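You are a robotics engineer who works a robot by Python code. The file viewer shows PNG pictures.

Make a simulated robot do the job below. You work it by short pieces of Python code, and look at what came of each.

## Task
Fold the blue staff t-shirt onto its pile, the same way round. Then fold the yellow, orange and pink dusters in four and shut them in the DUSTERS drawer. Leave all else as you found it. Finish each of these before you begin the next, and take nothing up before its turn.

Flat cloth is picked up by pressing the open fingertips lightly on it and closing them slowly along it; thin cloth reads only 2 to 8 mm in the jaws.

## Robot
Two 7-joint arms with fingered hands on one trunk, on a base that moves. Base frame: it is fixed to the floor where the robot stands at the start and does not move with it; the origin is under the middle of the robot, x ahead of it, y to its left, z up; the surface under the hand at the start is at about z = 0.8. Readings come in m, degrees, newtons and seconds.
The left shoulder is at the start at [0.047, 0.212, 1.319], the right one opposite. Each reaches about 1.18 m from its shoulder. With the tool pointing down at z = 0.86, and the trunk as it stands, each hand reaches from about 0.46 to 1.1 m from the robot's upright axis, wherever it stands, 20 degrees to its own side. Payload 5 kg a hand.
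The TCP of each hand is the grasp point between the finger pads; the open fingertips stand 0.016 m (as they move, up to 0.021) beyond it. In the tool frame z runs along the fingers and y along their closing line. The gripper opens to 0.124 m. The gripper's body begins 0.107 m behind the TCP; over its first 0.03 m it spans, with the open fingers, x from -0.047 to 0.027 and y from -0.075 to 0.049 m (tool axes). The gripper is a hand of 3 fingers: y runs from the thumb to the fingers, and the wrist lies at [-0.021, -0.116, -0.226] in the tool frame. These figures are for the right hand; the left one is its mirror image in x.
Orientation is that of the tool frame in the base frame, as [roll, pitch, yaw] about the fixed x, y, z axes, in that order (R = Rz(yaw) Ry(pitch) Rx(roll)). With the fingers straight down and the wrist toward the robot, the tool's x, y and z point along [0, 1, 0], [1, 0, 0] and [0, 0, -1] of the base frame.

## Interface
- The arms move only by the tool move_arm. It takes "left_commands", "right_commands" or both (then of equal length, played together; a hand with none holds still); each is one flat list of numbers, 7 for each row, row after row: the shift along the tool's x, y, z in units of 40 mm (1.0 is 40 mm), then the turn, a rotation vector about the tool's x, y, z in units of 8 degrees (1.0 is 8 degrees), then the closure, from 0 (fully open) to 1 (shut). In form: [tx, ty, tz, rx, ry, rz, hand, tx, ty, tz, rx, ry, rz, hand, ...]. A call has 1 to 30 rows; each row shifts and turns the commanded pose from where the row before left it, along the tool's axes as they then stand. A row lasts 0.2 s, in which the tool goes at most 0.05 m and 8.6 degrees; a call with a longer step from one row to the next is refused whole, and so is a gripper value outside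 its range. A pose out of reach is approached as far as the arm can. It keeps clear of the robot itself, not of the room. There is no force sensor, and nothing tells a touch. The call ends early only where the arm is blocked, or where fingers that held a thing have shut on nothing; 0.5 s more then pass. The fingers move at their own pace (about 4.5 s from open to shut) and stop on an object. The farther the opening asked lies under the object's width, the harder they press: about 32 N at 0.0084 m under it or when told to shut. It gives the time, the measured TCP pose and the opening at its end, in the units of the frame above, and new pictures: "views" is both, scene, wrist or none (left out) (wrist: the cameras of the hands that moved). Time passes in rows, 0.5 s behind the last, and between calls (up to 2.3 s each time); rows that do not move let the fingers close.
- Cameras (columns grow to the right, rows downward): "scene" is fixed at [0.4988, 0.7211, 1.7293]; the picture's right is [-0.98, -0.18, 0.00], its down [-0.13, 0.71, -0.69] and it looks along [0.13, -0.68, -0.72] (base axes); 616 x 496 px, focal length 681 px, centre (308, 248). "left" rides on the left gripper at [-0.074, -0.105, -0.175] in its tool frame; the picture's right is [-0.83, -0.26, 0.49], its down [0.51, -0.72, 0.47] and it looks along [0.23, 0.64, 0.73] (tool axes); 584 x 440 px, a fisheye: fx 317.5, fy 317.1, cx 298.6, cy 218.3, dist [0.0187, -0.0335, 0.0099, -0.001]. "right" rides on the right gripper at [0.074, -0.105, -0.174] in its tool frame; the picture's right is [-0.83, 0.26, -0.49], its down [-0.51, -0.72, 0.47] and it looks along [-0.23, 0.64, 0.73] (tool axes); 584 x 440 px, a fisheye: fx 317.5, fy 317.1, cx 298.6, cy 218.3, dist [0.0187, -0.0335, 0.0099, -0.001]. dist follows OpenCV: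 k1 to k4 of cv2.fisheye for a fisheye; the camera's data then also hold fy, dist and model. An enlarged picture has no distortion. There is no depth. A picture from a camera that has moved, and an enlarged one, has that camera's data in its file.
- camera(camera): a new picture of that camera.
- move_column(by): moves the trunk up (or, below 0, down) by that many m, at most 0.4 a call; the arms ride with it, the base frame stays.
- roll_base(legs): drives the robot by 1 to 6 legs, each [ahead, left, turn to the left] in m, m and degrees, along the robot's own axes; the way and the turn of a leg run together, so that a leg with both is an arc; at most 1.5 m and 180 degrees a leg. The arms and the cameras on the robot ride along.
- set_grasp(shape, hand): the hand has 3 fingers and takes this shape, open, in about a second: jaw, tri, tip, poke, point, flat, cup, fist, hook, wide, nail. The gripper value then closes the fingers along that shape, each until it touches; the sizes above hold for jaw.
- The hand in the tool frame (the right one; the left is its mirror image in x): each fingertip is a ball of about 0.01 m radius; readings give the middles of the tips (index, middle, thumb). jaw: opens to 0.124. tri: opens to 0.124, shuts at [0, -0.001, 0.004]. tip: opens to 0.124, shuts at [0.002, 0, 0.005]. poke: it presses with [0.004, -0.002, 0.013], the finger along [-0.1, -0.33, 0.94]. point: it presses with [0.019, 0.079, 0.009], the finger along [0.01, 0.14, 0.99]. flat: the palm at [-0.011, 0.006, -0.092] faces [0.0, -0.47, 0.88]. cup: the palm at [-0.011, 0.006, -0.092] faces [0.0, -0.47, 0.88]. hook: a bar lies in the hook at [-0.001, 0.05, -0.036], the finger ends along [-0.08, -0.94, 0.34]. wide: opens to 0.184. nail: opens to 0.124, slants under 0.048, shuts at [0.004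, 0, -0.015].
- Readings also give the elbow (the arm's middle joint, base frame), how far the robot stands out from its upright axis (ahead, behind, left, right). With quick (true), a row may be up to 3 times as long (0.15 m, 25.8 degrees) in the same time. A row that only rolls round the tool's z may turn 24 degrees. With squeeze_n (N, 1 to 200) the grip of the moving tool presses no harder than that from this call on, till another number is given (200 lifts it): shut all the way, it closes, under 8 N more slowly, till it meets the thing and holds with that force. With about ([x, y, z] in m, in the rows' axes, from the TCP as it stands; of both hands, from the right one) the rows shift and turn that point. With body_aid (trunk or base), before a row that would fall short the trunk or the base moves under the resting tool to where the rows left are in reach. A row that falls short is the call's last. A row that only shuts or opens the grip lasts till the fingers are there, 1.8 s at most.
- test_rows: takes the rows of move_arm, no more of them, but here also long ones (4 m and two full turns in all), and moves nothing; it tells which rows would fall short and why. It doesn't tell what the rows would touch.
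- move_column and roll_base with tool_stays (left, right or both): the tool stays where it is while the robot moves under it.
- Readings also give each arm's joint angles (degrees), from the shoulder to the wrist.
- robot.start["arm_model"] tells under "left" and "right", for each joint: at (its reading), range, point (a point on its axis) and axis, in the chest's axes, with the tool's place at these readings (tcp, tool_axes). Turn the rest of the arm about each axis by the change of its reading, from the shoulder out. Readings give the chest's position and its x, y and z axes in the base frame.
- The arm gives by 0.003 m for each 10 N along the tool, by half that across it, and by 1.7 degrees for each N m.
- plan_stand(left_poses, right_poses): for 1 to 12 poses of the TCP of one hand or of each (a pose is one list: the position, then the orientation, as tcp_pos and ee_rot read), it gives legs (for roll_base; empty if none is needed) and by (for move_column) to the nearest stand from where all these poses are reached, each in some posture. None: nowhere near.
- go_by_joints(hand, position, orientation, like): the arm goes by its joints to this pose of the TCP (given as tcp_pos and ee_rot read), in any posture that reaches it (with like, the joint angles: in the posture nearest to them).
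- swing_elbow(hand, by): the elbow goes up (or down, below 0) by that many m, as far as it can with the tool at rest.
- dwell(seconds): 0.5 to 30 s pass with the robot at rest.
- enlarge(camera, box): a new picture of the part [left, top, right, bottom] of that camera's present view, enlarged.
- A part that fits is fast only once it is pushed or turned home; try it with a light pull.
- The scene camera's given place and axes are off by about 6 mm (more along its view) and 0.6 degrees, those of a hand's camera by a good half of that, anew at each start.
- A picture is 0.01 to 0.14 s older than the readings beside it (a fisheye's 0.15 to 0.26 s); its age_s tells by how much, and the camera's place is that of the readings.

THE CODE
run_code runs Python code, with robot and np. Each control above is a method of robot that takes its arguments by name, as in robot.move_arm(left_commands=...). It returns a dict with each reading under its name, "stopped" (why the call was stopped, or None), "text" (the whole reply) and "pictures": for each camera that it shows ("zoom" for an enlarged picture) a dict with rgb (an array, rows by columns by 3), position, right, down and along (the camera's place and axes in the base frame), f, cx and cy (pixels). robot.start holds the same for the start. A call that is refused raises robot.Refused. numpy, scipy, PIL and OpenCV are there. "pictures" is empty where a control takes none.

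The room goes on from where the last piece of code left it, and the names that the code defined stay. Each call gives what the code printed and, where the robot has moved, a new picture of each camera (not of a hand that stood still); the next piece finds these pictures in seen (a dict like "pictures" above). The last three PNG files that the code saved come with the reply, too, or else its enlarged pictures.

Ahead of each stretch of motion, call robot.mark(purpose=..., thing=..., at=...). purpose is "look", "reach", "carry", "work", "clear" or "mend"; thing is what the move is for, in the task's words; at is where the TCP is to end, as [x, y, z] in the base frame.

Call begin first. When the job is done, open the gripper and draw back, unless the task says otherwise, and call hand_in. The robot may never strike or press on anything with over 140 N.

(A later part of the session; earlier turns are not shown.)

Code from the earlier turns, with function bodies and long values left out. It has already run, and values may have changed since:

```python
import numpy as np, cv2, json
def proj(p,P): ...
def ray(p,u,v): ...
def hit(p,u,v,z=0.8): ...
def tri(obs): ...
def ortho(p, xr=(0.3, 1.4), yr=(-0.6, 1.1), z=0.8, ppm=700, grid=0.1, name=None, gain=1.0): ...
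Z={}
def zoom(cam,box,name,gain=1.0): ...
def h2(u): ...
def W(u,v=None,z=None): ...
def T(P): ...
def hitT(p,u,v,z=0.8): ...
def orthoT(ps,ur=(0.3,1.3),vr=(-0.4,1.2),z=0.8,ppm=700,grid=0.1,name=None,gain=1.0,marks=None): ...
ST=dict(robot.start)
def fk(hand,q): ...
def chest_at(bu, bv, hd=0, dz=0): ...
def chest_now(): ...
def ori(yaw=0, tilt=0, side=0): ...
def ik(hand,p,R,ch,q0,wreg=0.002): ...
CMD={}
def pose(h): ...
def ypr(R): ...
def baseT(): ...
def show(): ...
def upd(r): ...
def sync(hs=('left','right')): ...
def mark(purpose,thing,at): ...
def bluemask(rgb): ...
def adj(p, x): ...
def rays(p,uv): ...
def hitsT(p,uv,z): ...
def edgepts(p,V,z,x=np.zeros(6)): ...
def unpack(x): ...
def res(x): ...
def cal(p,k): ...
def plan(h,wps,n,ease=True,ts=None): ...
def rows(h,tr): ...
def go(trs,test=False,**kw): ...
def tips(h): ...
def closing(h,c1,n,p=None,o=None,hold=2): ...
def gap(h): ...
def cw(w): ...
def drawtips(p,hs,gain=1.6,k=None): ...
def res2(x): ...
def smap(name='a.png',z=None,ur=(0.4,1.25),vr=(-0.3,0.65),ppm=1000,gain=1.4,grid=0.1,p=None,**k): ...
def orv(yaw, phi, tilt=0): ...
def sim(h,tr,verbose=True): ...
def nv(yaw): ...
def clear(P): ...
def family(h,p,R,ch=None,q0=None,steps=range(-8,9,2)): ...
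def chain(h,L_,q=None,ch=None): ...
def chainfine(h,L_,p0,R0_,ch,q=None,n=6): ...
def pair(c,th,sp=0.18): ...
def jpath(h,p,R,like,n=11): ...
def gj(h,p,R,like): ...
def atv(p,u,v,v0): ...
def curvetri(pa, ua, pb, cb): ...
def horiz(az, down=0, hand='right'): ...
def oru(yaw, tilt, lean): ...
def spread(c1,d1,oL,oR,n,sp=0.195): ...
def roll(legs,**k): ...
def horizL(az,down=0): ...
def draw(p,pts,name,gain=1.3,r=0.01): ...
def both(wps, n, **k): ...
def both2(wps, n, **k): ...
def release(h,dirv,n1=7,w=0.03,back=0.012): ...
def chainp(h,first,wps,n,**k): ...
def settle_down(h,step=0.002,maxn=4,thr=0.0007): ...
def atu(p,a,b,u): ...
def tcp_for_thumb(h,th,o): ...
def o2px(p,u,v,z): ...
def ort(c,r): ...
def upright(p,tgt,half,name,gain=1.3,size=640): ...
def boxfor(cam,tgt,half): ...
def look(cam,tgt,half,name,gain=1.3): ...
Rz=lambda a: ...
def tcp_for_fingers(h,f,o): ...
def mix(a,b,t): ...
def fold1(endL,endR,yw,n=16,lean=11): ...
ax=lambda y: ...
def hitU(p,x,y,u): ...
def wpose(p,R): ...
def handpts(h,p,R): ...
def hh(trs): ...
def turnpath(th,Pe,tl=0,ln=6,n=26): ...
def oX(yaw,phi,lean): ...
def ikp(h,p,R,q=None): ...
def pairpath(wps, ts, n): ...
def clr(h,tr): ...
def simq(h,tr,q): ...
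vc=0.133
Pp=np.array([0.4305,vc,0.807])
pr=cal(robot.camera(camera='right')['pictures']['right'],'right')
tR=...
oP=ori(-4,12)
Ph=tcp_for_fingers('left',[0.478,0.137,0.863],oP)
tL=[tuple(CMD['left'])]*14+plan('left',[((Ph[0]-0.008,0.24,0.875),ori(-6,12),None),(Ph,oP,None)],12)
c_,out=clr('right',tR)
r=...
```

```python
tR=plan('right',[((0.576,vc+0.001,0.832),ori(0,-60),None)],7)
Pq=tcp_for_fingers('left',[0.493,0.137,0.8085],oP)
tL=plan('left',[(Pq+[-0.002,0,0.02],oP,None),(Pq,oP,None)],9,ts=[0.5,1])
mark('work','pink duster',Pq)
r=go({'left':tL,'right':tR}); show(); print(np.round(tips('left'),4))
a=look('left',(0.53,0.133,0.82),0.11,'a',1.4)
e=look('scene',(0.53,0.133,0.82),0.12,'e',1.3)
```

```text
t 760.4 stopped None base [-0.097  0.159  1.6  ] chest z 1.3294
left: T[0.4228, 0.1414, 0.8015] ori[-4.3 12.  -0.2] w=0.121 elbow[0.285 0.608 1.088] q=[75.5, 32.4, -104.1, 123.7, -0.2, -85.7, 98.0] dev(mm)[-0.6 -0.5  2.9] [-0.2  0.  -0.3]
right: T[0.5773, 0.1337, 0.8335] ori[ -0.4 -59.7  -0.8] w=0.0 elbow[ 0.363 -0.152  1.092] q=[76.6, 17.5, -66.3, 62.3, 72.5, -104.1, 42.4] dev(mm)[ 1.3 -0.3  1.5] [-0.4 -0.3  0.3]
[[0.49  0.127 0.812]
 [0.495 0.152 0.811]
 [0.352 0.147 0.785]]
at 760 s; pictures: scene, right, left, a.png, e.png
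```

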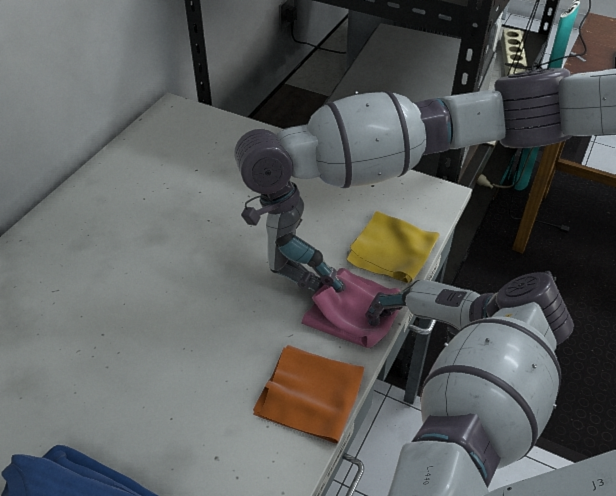

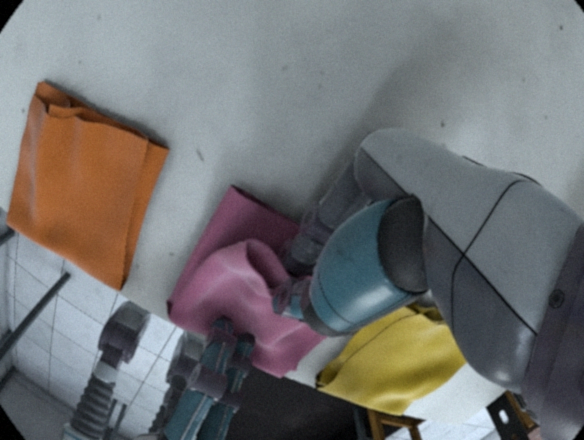

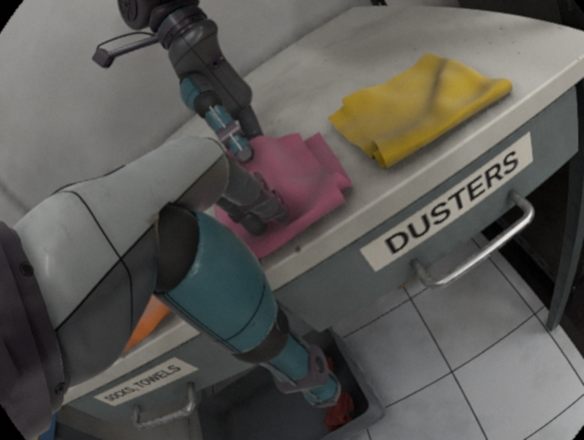

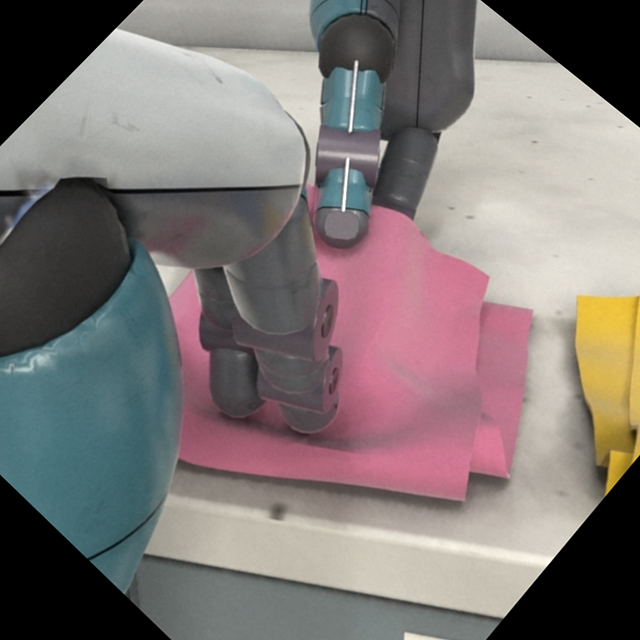

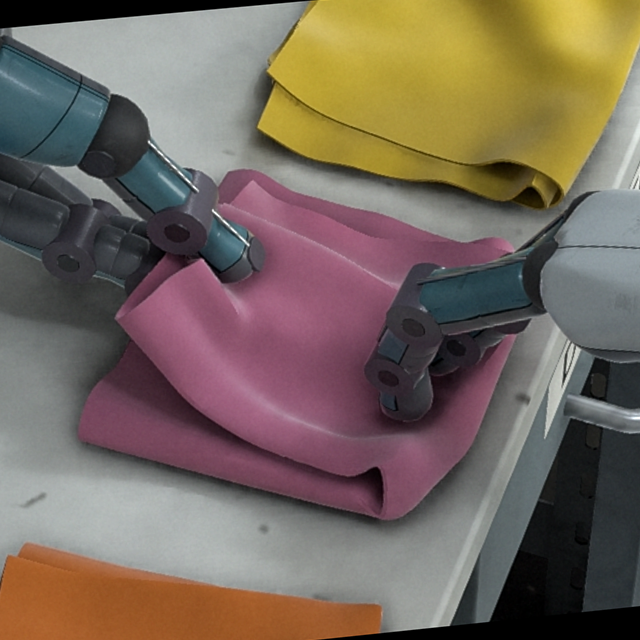

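```python
tL=plan('left',[(CMD['left'][0]-[0,0,0.0012],None,None)],2)
p,R,c=CMD['right']; y=R[:,1]; w=0.044
tR=[(p-y*w/2*(i+1)/8,R,cw(w)) for i in range(8)]
p1=tR[-1][0]
tR=chainp('right',tR,[(p1+[0.03,0.002,0.001],None,None),(p1+[0.055,0.005,0.02],ori(0,-56),None)],9)
mark('clear','pink duster',tR[-1][0])
r=go({'left':tL,'right':tR},test=True)
if 'short' not in r['text']:
    r=go({'left':tL,'right':tR}); show()
    a=look('left',(0.53,0.133,0.82),0.11,'a',1.4)
    b=look('right',(0.53,0.133,0.82),0.12,'b',1.4)
    e=look('scene',(0.53,0.133,0.82),0.12,'e',1.3)
```

```text
left ik worst 0.0 end q [  75.   32. -104.  123.   -0.  -86.   98.] elbow [0.285 0.607 1.086] wrist [0.265 0.174 0.994] clear: table 0.261 side table 0.275 rack 0.527 max v 0.607
right ik worst 0.0002 end q [  81.   16.  -66.   59.   72. -104.   41.] elbow [ 0.381 -0.137  1.119] wrist [0.742 0.118 1.093] clear: table 0.247 side table 0.529 rack 0.187 max v 0.118
left max step 0.001 0.0
right max step 0.008 1.1
every row is in reach
left fingertips at the last pose, as now bent (base frame): [[0.506, -0.012, 0.811], [0.518, 0.01, 0.811], [0.379, 0.044, 0.783]]
right fingertips at the last pose, as now bent (base frame): [[0.636, -0.028, 0.865], [0.63, -0.046, 0.866], [0.627, -0.034, 0.879]]
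t 764.3 stopped None base [-0.097  0.159  1.6  ] chest z 1.3298
left: T[0.4228, 0.1414, 0.8002] ori[-4.3 12.  -0.2] w=0.1157 elbow[0.285 0.608 1.088] q=[75.4, 32.4, -104.2, 123.5, -0.2, -85.5, 98.1] dev(mm)[-0.6 -0.5  2.8] [-0.2  0.  -0.3]
right: T[0.6215, 0.1395, 0.8723] ori[  0.2 -55.5  -0.2] w=0.0467 elbow[ 0.385 -0.141  1.131] q=[82.3, 16.3, -69.3, 58.7, 74.3, -101.8, 40.9] dev(mm)[1.5 0.5 1.2] [-0.1 -0.5  0.3]
at 767 s; pictures: scene, right, left, a.png, b.png, e.png
```

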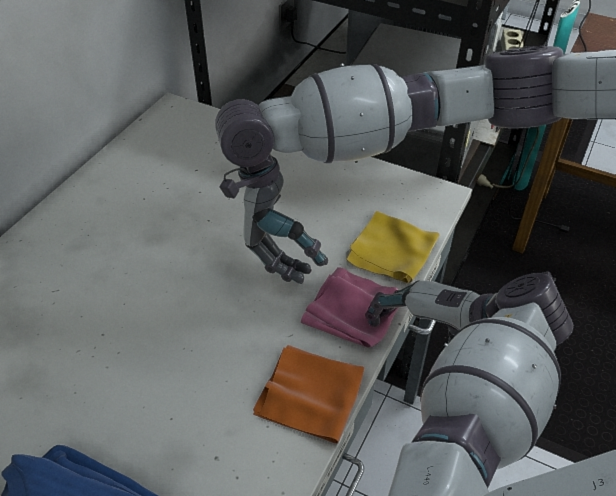

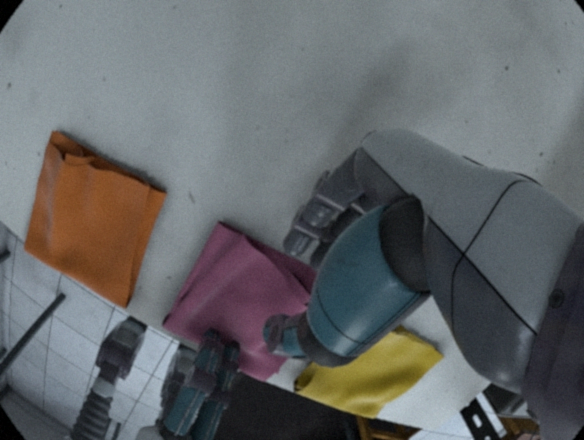

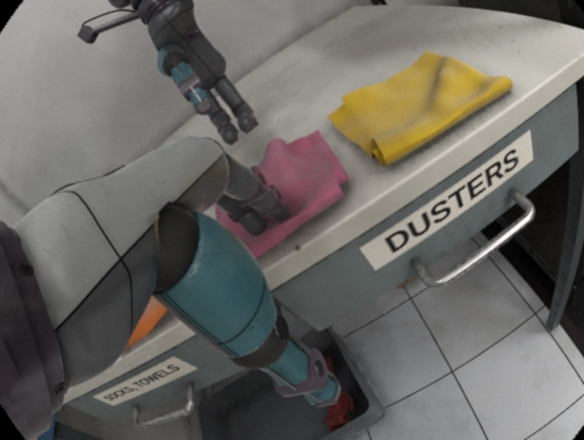

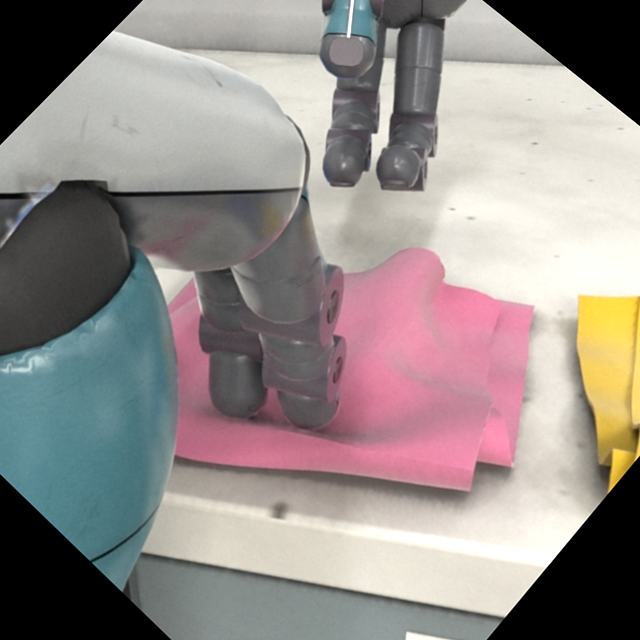

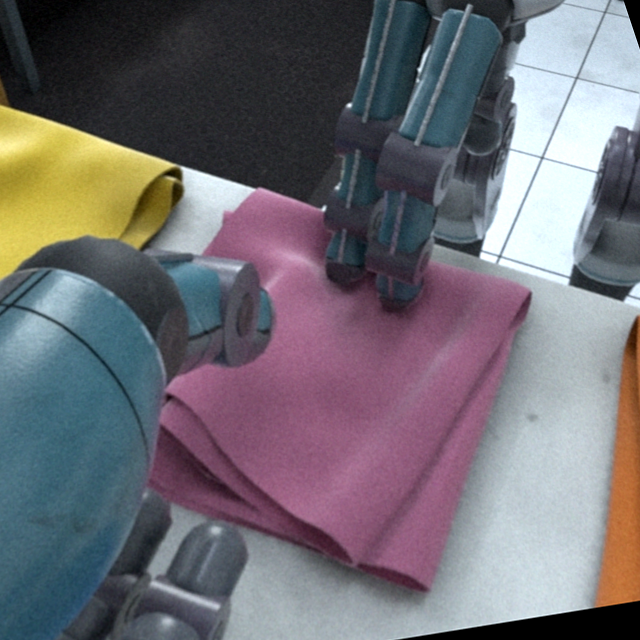

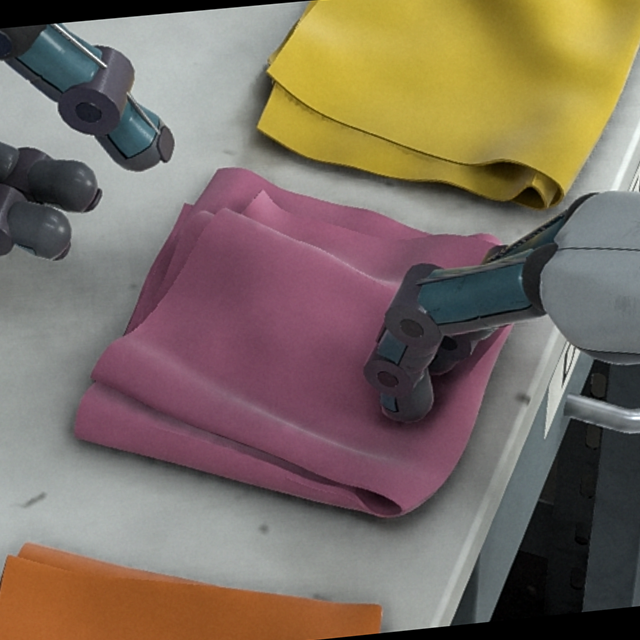

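```python
pr=cal(robot.camera(camera='right')['pictures']['right'],'right')
b=look('right',(-0.2,0.1,0.1),0.9,'b',1.5)
orthoT([pr],(-1.2,0.4),(-0.8,1.0),0.0,400,0.2,'o.png',1.6)
print([k for k in Z][:80])
```

```text
['z1', 'z2', 'z3', 'z4', 'z5', 'z6', 'z7', 'z8', 'z9', 'z10', 'z11', 'z12', 'y1', 'y2', 'y3', 'y4', 'a', 'b', 'c']
at 770 s; pictures: b.png, o.png
```

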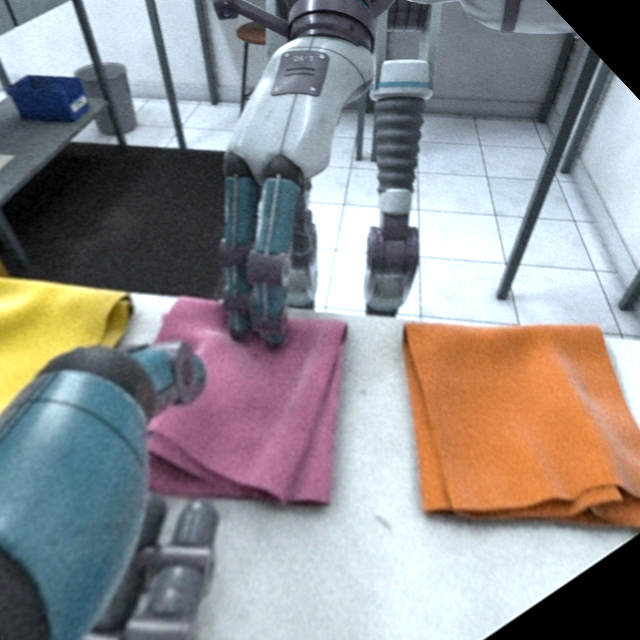

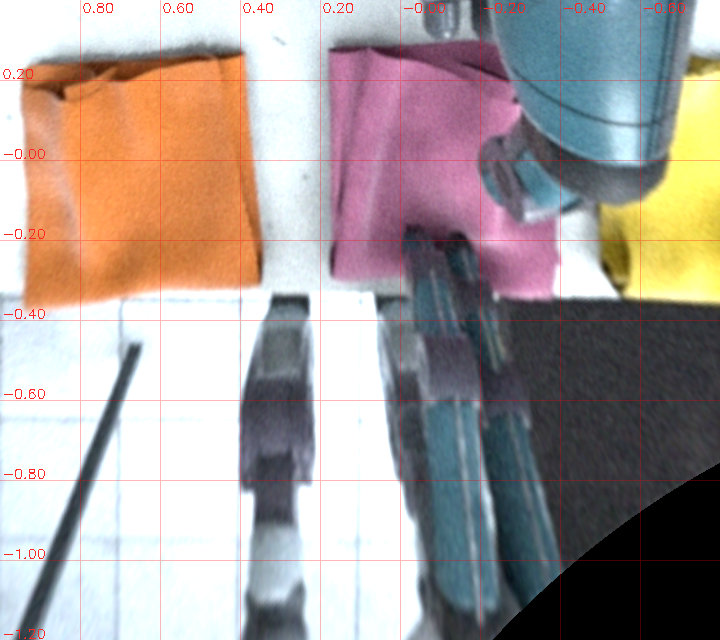

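```python
tL=plan('left',[(CMD['left'][0]+[-0.002,0,0.04],None,cw(0.07)),((0.46,0.24,0.93),ori(-4,8),cw(0.07))],11,ts=[0.35,1])
tR=plan('right',[((0.60,0.09,0.95),ori(0,-30),cw(0.047))],11)
r=go({'left':tL,'right':tR},test=True); print(hh({'left':tL,'right':tR}).min(),clr('right',tR)[0].min())
if 'short' not in r['text']:
    mark('clear','pink duster',tL[-1][0])
    go({'left':tL,'right':tR})
    e=look('scene',(0.53,0.14,0.8),0.27,'e',1.3)
    mark('reach','DUSTERS drawer',(0.40,-0.007,0.72))
    r=roll([[-0.254,-0.04,0]]); show(); print(ST['stands out'])
    e=look('scene',(0.53,0.14,0.8),0.27,'e',1.3)
    orthoT([e],(0.40,0.68),(-0.14,0.42),0.805,1500,0.02,'o.png',1.3)
```

```text
left ik worst 0.0001 end q [ 87.  47. -96. 134.  19. -81.  89.] elbow [0.258 0.707 1.193] wrist [0.316 0.272 1.137] clear: table 0.266 side table 0.278 rack 0.528 max v 0.707
right ik worst 0.0002 end q [ 82.  34. -67.  94.  63. -94.  56.] elbow [ 0.342 -0.278  1.152] wrist [0.612 0.069 1.203] clear: table 0.301 side table 0.554 rack 0.13 max v 0.115
left max step 0.026 0.7
right max step 0.011 3.0
every row is in reach
left fingertips at the last pose, as now bent (base frame): [[0.571, 0.072, 0.939], [0.581, 0.095, 0.938], [0.441, 0.129, 0.921]]
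right fingertips at the last pose, as now bent (base frame): [[0.629, -0.077, 0.931], [0.623, -0.101, 0.931], [0.574, -0.071, 0.965]]
0.117 0.13
t 777.2 stopped None base [-0.354  0.109  1.7  ] chest z 1.3301
left: T[0.2033, 0.1936, 0.9326] ori[-4.   8.1 -0.2] w=0.0697 elbow[-0.001  0.662  1.194] q=[87.0, 47.4, -95.8, 133.9, 19.5, -80.9, 88.4] dev(mm)[0. 0. 0.] [0. 0. 0.]
right: T[0.3454, 0.044, 0.9509] ori[  0.1 -29.7  -0.5] w=0.0479 elbow[ 0.088 -0.325  1.154] q=[82.2, 33.6, -67.7, 94.2, 62.7, -94.5, 55.8] dev(mm)[0. 0. 0.] [0. 0. 0.]
[0.79, 0.26, 0.62, 0.54]
at 777 s; pictures: scene, right, left, e.png, o.png
```

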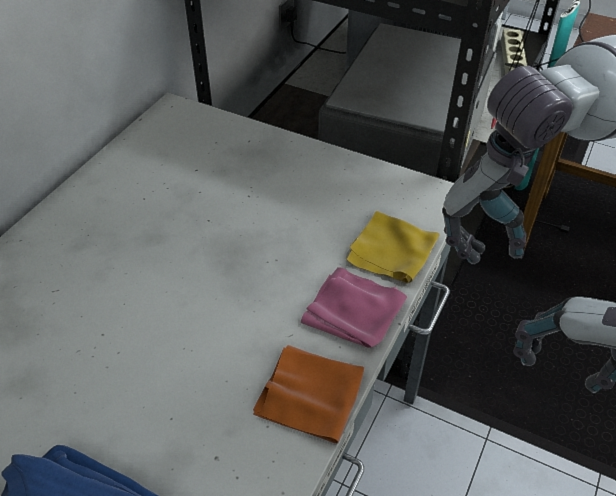

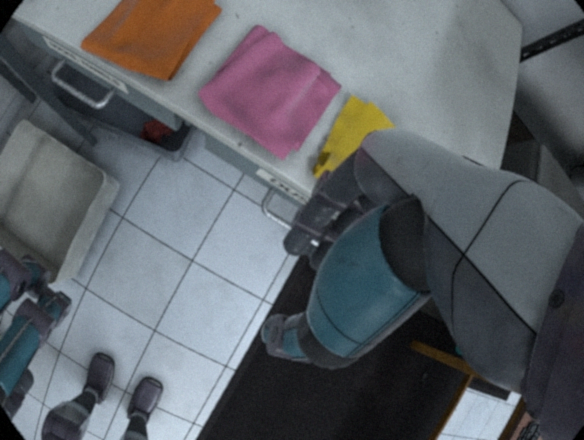

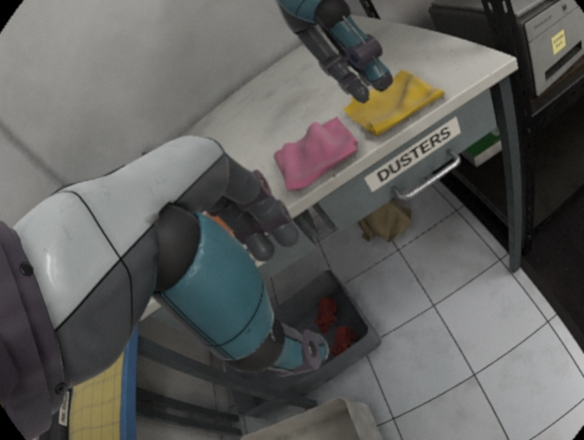

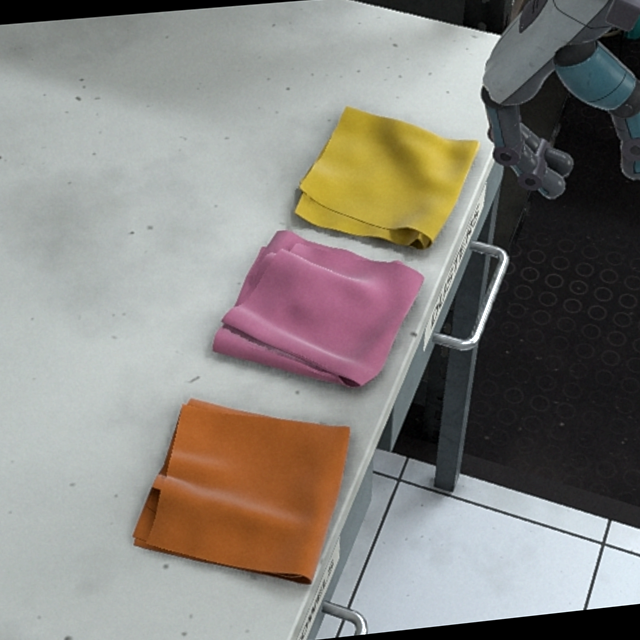

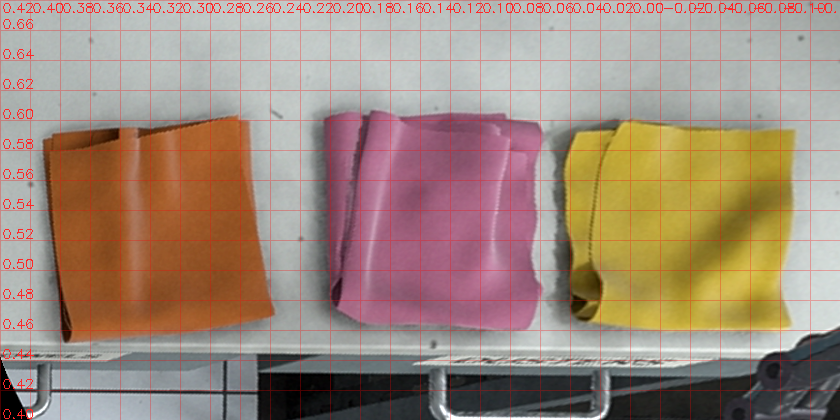

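```python
r=upd(robot.set_grasp(shape='hook',hand='right')); print(r['stopped'],ST['right_fingertips'],ST['right_width']); CMD['right'][2]=0.0
BAR=np.array([-0.001,0.05,-0.036])
HB=np.array([0.413,-0.007,0.704])
for tl in (50,60,70):
    oH=ori(0,tl); t=np.array(ST['right_fingertips']); print(tl,'tips rel bar',[(oH@(x-BAR)).round(3).tolist() for x in t],'wrist',(oH@(np.array([-0.021,-0.116,-0.226])-BAR)).round(3))
b=look('right',pose('right')[0],0.10,'b',1.4)
e=look('scene',pose('right')[0]+[0,0,0.03],0.12,'e',1.4)
a=look('left',pose('right')[0]+[0,0,0.03],0.12,'a',1.4)
```

```text
None [[0.0114, 0.0431, -0.0193], [-0.0153, 0.0493, -0.009], [0.0616, 0.0598, -0.0536]] 0.04
50 tips rel bar [[0.008, 0.012, -0.016], [0.02, -0.014, -0.018], [-0.007, 0.063, 0.019]] wrist [-0.252 -0.02  -0.005]
60 tips rel bar [[0.011, 0.012, -0.014], [0.023, -0.014, -0.014], [-0.01, 0.063, 0.017]] wrist [-0.248 -0.02  -0.049]
70 tips rel bar [[0.013, 0.012, -0.012], [0.025, -0.014, -0.01], [-0.013, 0.063, 0.015]] wrist [-0.235 -0.02  -0.091]
at 779 s; pictures: scene, right, b.png, e.png, a.png
```

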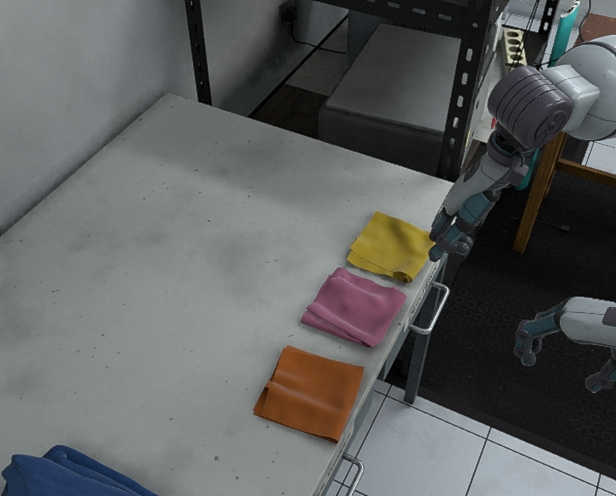

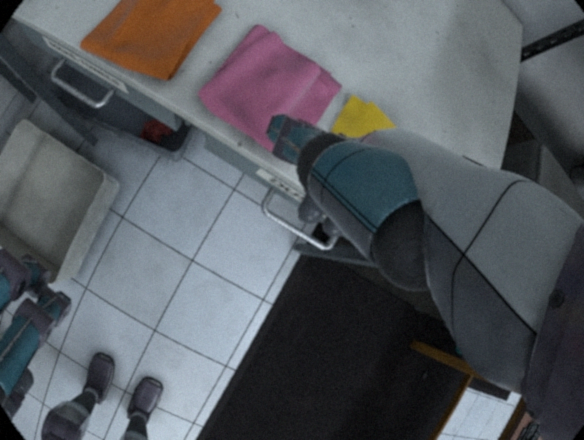

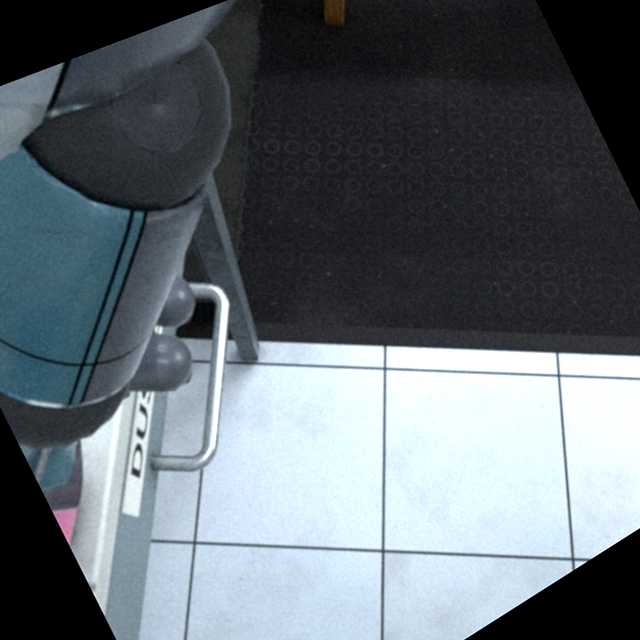

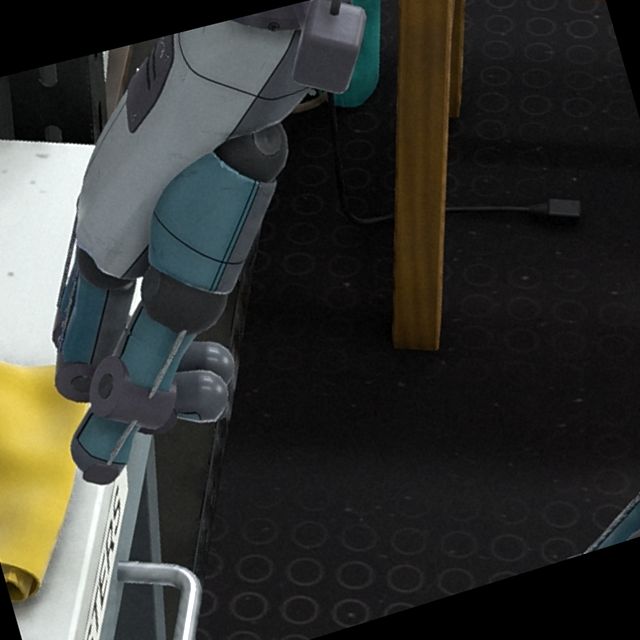

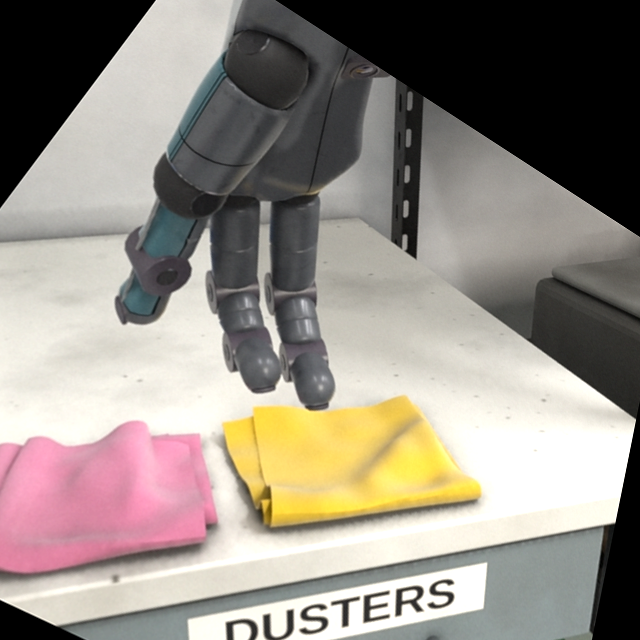

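```python
b=look('right',HB+[0.01,0,0],0.075,'b',1.3)
e=look('scene',HB+[0.01,0,0],0.075,'e',1.5)
a=look('left',HB+[0.01,0,0],0.075,'a',1.5)
orthoT([b],(0.38,0.48),(-0.08,0.07),0.704,5000,0.01,'o.png',1.2);
```

```text
at 779 s; pictures: e.png, a.png, o.png
```

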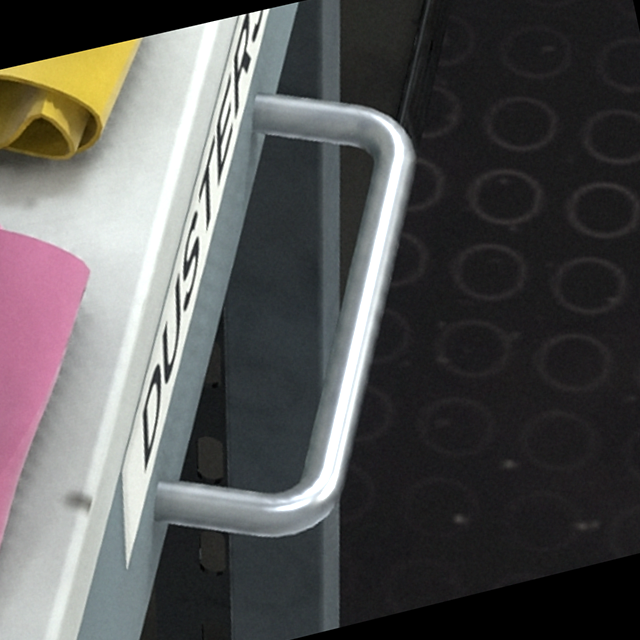

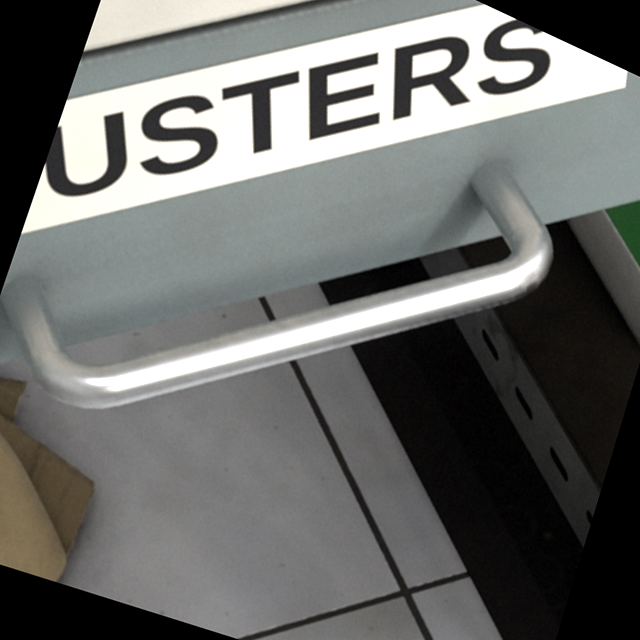

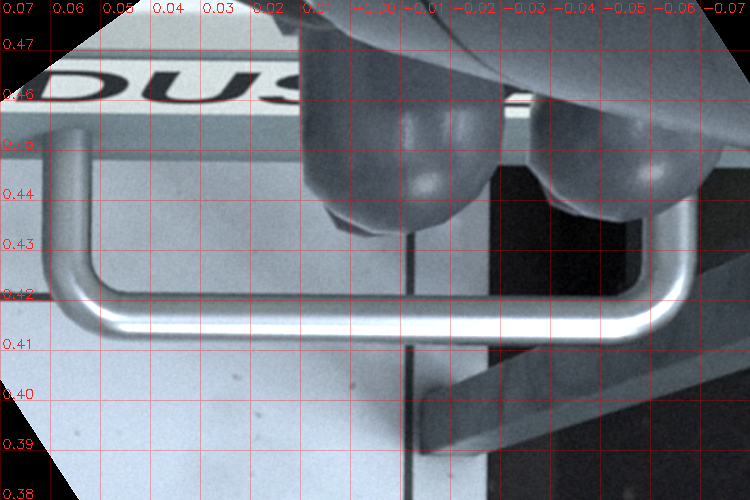

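```python
oH=ori(-14,64); t=np.array(ST['right_fingertips']); m_=(t[0]+t[1])/2
print([(oH@(x-m_)).round(4).tolist() for x in t])
F=np.array([0.4360,0.016,0.698])
PH=F-oH@m_
Ppre=PH+[-0.010,0,0.040]
tR=plan('right',[((0.33,0.03,0.90),ori(-6,15),None),((0.375,0.022,0.80),ori(-12,52),None),(Ppre,oH,None)],20,ts=[0.42,0.78,1])
tL=plan('left',[((0.25,0.27,0.97),ori(-22,8),None)],14)
r=go({'right':tR,'left':tL},test=True); print(hh({'right':tR,'left':tL}).min(),PH)
sv=CMD['right']
r=go({'right':plan('right',[(PH,oH,None)],8)+[(PH-[0.03*i,0,0],oH,0) for i in range(1,11)]},test=True)
```

```text
[[-0.0026, 0.0144, -0.0005], [0.0026, -0.0144, 0.0005], [-0.0132, 0.0688, 0.0295]]
right ik worst 0.0 end q [ 55.  22. -91.  67. -60. -85. 127.] elbow [-0.02  -0.233  0.959] wrist [0.168 0.06  0.685] clear: table 0.272 side table 0.52 rack 0.31 max v 0.06
left ik worst 0.0001 end q [ 96.  61. -97. 129.  34. -53.  63.] elbow [-0.073  0.733  1.262] wrist [0.123 0.345 1.177] clear: table 0.493 side table 0.384 rack 0.683 max v 0.733
right max step 0.024 6.7
left max step 0.009 1.6
every row is in reach
left fingertips at the last pose, as now bent (base frame): [[0.344, 0.157, 0.971], [0.358, 0.175, 0.971], [0.279, 0.218, 0.96]]
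right fingertips at the last pose, as now bent (base frame): [[0.415, -0.087, 0.738], [0.412, -0.116, 0.739], [0.42, -0.032, 0.768]]
0.054 [0.429 0.02  0.65 ]
right ik worst 0.0001 end q [  38.   29.  -97.   86.  -74. -105.  121.] elbow [-0.151 -0.293  0.911] wrist [-0.122  0.06   0.645] clear: table 0.262 side table 0.52 rack 0.318 max v 0.06
right max step 0.05 14.9
every row is in reach
right fingertips at the last pose, as now bent (base frame): [[0.136, -0.007, 0.697], [0.132, -0.036, 0.698], [0.141, 0.048, 0.728]]
at 779 s; pictures: scene
```

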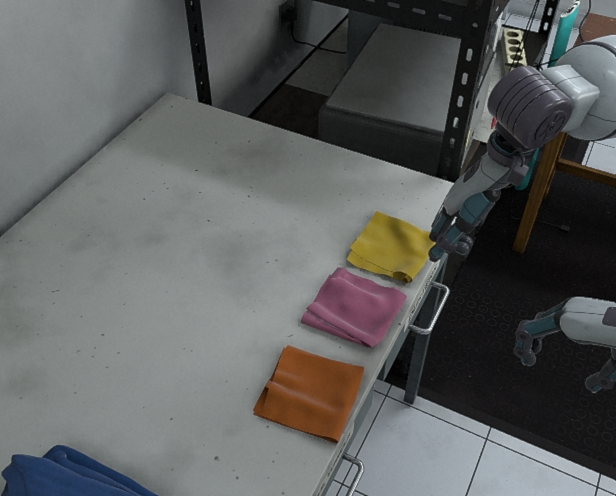

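```python
mark('reach','DUSTERS drawer',PH)
r=go({'right':tR,'left':tL}); show(); print(np.round(tips('right'),4))
e=look('scene',HB+[0.01,0.01,0.02],0.08,'e',1.5)
a=look('left',HB+[0.01,0.01,0.02],0.08,'a',1.5)
b=look('right',HB+[0.01,0.01,0.02],0.08,'b',1.5)
```

```text
t 783.4 stopped None base [-0.354  0.109  1.7  ] chest z 1.3294
left: T[0.2501, 0.2695, 0.9707] ori[-22.1   8.    0.1] w=0.0697 elbow[-0.073  0.732  1.261] q=[95.4, 61.1, -96.5, 129.1, 34.4, -52.8, 62.3] dev(mm)[ 0.1 -0.5  0.7] [ 0.1 -0.  -0.1]
right: T[0.4186, 0.0194, 0.691] ori[-14.   64.1   0.2] w=0.0399 elbow[-0.021 -0.236  0.958] q=[55.1, 21.8, -90.9, 67.0, -60.7, -84.7, 127.1] dev(mm)[-0.6 -0.3  0.7] [ 0.1 -0.1  0.2]
[[0.421 0.031 0.737]
 [0.424 0.004 0.737]
 [0.414 0.085 0.766]]
at 783 s; pictures: scene, right, left, e.png, a.png, b.png
```

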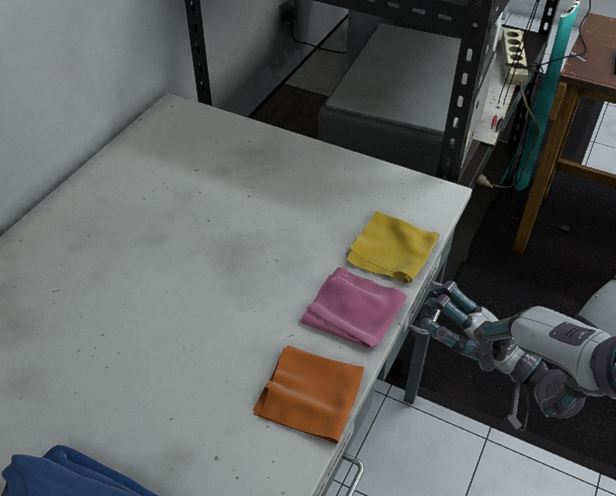

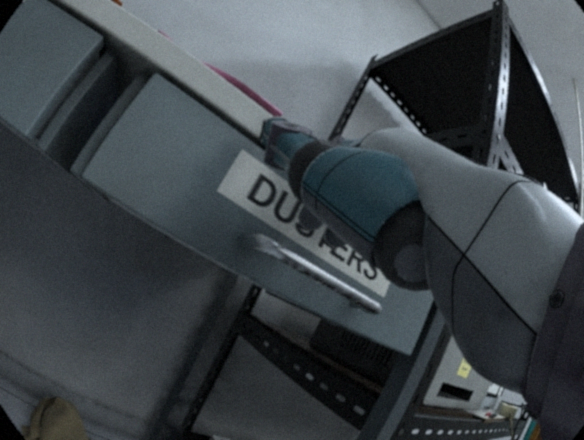

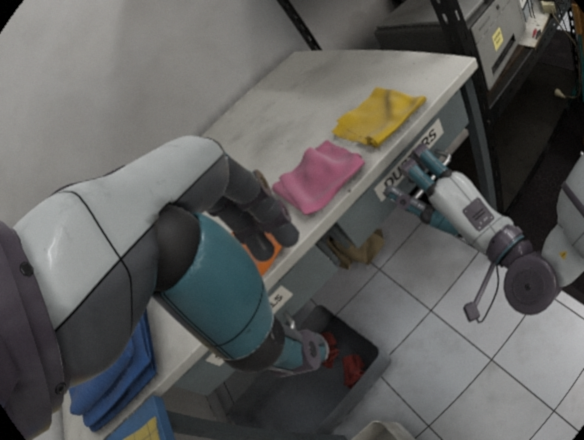

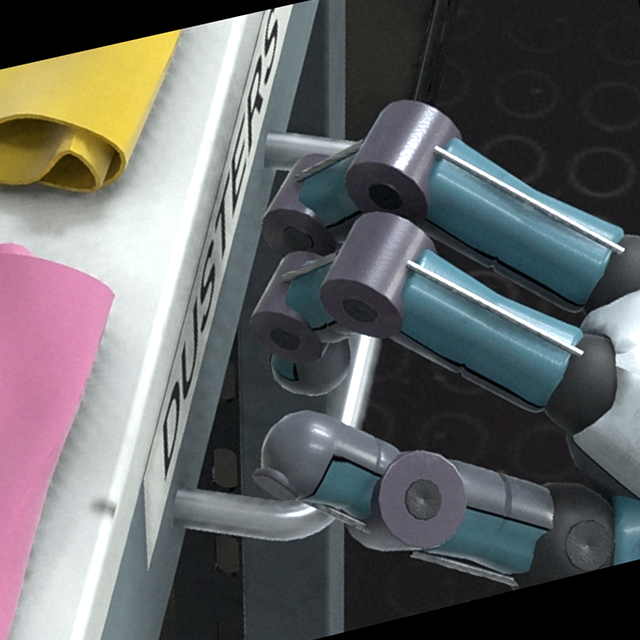

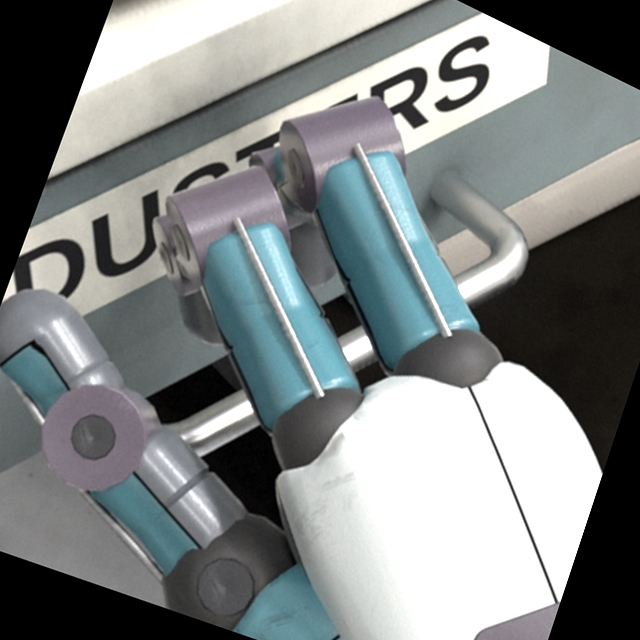

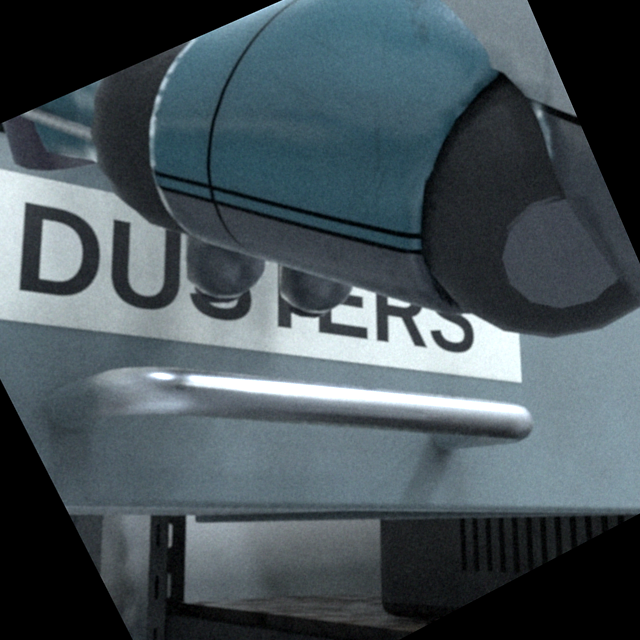

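```python
print('index tip',hitT(e,310,357,0.737).round(4),'thumb',hitT(e,308,457,0.766).round(4))
print('bar',hitT(e,358,385,0.704).round(4),'root L',hitT(e,176,506,0.704).round(4),'root R',hitT(e,267,150,0.704).round(4))
print('index DIP',hitT(e,285,335,0.752).round(4),'mid DIP',hitT(e,297,238,0.752).round(4))
X,er=tri([(e,310,357),(b,226,262)]); print('tip tri',T(X).round(4),er)
for xy in [(200,392),(350,405),(500,420)]: print(curvetri(b,xy,e,[(325,500),(340,450),(358,385),(385,260),(402,170)]))
```

```text
index tip [0.422 0.026 0.737] thumb [0.413 0.079 0.766]
bar [0.413 0.006 0.704] root L [0.451 0.052 0.704] root R [ 0.449 -0.068  0.704]
index DIP [0.427 0.032 0.752] mid DIP [0.429 0.001 0.752]
tip tri [0.423 0.028 0.736] [np.float64(0.002553692378874229), np.float64(0.0025536923788741254)]
(array([0.415, 0.041, 0.702]), np.float64(0.0001))
(array([0.413, 0.001, 0.702]), np.float64(0.0))
(array([ 0.413, -0.05 ,  0.702]), np.float64(0.0001))
at 783 s; pictures: none, as the robot has not moved
```

```python
P0=CMD['right'][0].copy()
PH=P0+[0.0085,0,-0.040]
tR=plan('right',[(P0+[0.0075,0,-0.014],None,None),(PH,None,None)],7,ts=[0.42,1])
r=go({'right':tR}); show(); print(np.round(tips('right'),4))
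e=look('scene',HB+[0.01,0.01,0.01],0.08,'e',1.5)
b=look('right',HB+[0.01,0.01,0.01],0.08,'b',1.5)
dv=pose('right')[0]-CMD['right'][0]
if not r['stopped'] and np.abs(dv).max()<0.003:
    mark('work','DUSTERS drawer',PH-[0.25,0,0])
    r=go({'right':plan('right',[(PH-[0.03,0,0],None,None)],7)}); show(); print(np.round(tips('right'),4))
    a=look('scene',HB+[0.0,0.0,0.02],0.2,'a',1.5)
```

```text
t 785.1 stopped None base [-0.354  0.109  1.7  ] chest z 1.3297
left: T[0.25, 0.2695, 0.9703] ori[-22.1   8.    0.1] w=0.0697 elbow[-0.073  0.732  1.262] q=[95.3, 61.1, -96.5, 129.0, 34.4, -52.8, 62.4] dev(mm)[-0.  -0.5  0.3] [ 0.1 -0.  -0.1]
right: T[0.4269, 0.02, 0.6507] ori[-13.9  64.    0.2] w=0.0399 elbow[-0.022 -0.199  0.946] q=[54.4, 17.3, -91.9, 56.7, -61.2, -83.1, 133.0] dev(mm)[-0.7  0.3  0.4] [ 0.1 -0.   0.3]
[[0.429 0.032 0.697]
 [0.433 0.004 0.697]
 [0.422 0.085 0.726]]
t 786.9 stopped None base [-0.354  0.109  1.7  ] chest z 1.3299
left: T[0.2506, 0.2698, 0.9695] ori[-22.1   7.9   0. ] w=0.0697 elbow[-0.074  0.732  1.262] q=[95.3, 61.1, -96.5, 129.0, 34.4, -52.7, 62.4] dev(mm)[ 0.6 -0.2 -0.5] [ 0.   0.1 -0.1]
right: T[0.4002, 0.0198, 0.6497] ori[-13.4  63.2  -0.7] w=0.04 elbow[-0.034 -0.217  0.943] q=[52.8, 19.4, -91.6, 61.8, -61.5, -84.8, 130.3] dev(mm)[ 2.5  0.  -0.6] [-0.1  0.8 -0. ]
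[[0.404 0.032 0.696]
 [0.406 0.004 0.696]
 [0.397 0.085 0.725]]
at 787 s; pictures: scene, right, e.png, b.png, a.png
```

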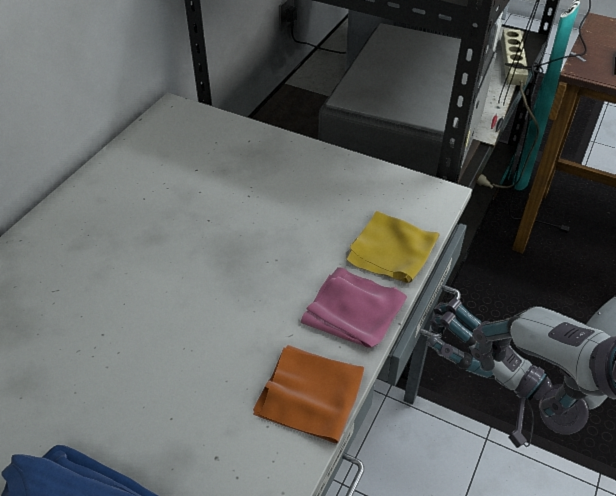

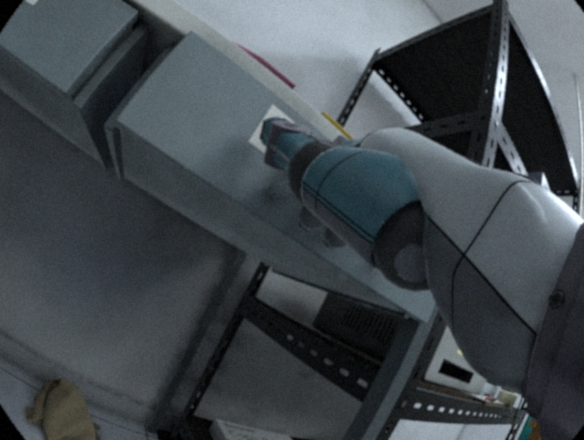

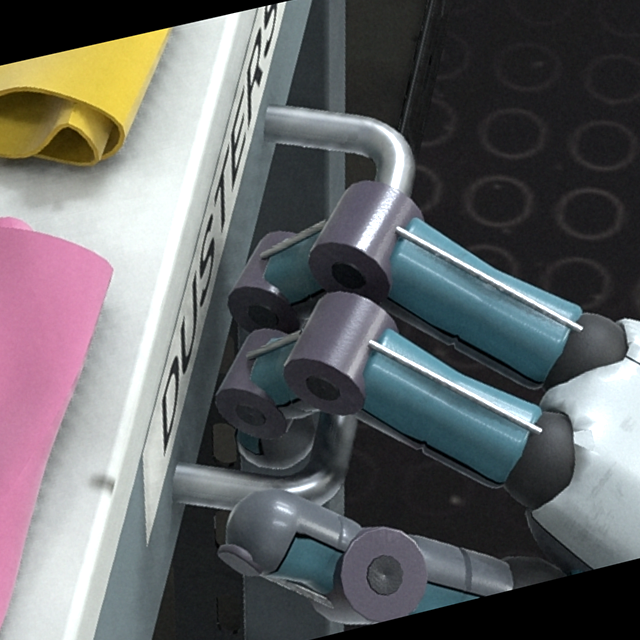

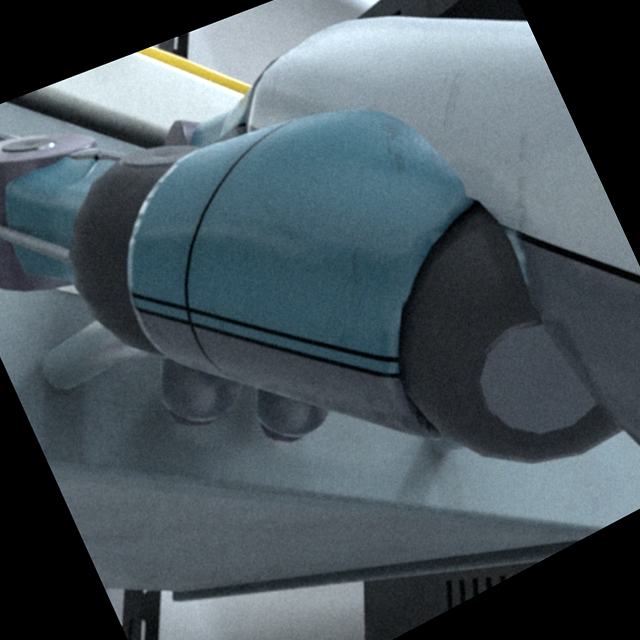

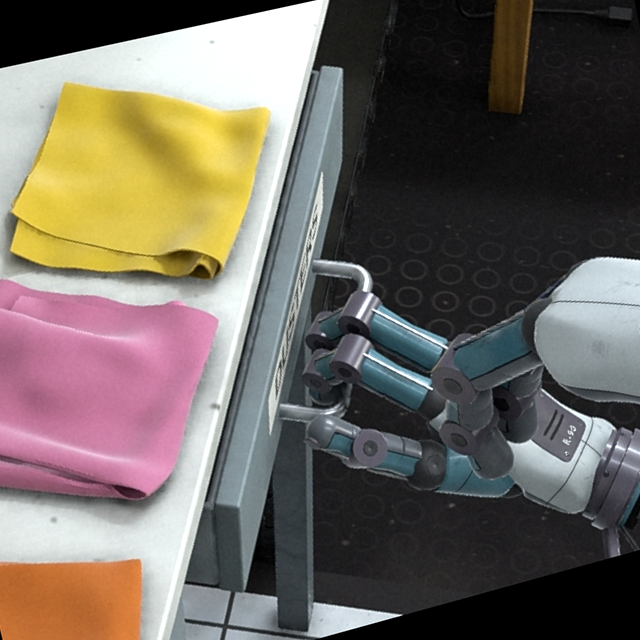

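```python
r=go({'right':plan('right',[(PH-[0.205,0,0],None,None)],17)}); show(); print(np.round(tips('right'),4))
e=look('scene',(0.36,0.0,0.73),0.24,'e',1.5)
a=look('left',(0.36,0.0,0.73),0.22,'a',1.5)
```

```text
t 790.8 stopped None base [-0.354  0.109  1.7  ] chest z 1.3305
left: T[0.2506, 0.2699, 0.9697] ori[-22.1   7.9   0. ] w=0.0697 elbow[-0.074  0.732  1.262] q=[95.2, 61.0, -96.6, 128.9, 34.4, -52.7, 62.4] dev(mm)[ 0.6 -0.1 -0.3] [ 0.   0.1 -0.1]
right: T[0.2254, 0.0202, 0.6508] ori[-13.1  63.3  -0.9] w=0.04 elbow[-0.101 -0.278  0.925] q=[44.4, 26.8, -96.0, 80.9, -67.2, -99.2, 123.3] dev(mm)[2.7 0.5 0.5] [-0.2  0.8  0.1]
[[0.229 0.032 0.697]
 [0.232 0.004 0.698]
 [0.222 0.086 0.726]]
at 791 s; pictures: scene, right, e.png, a.png
```

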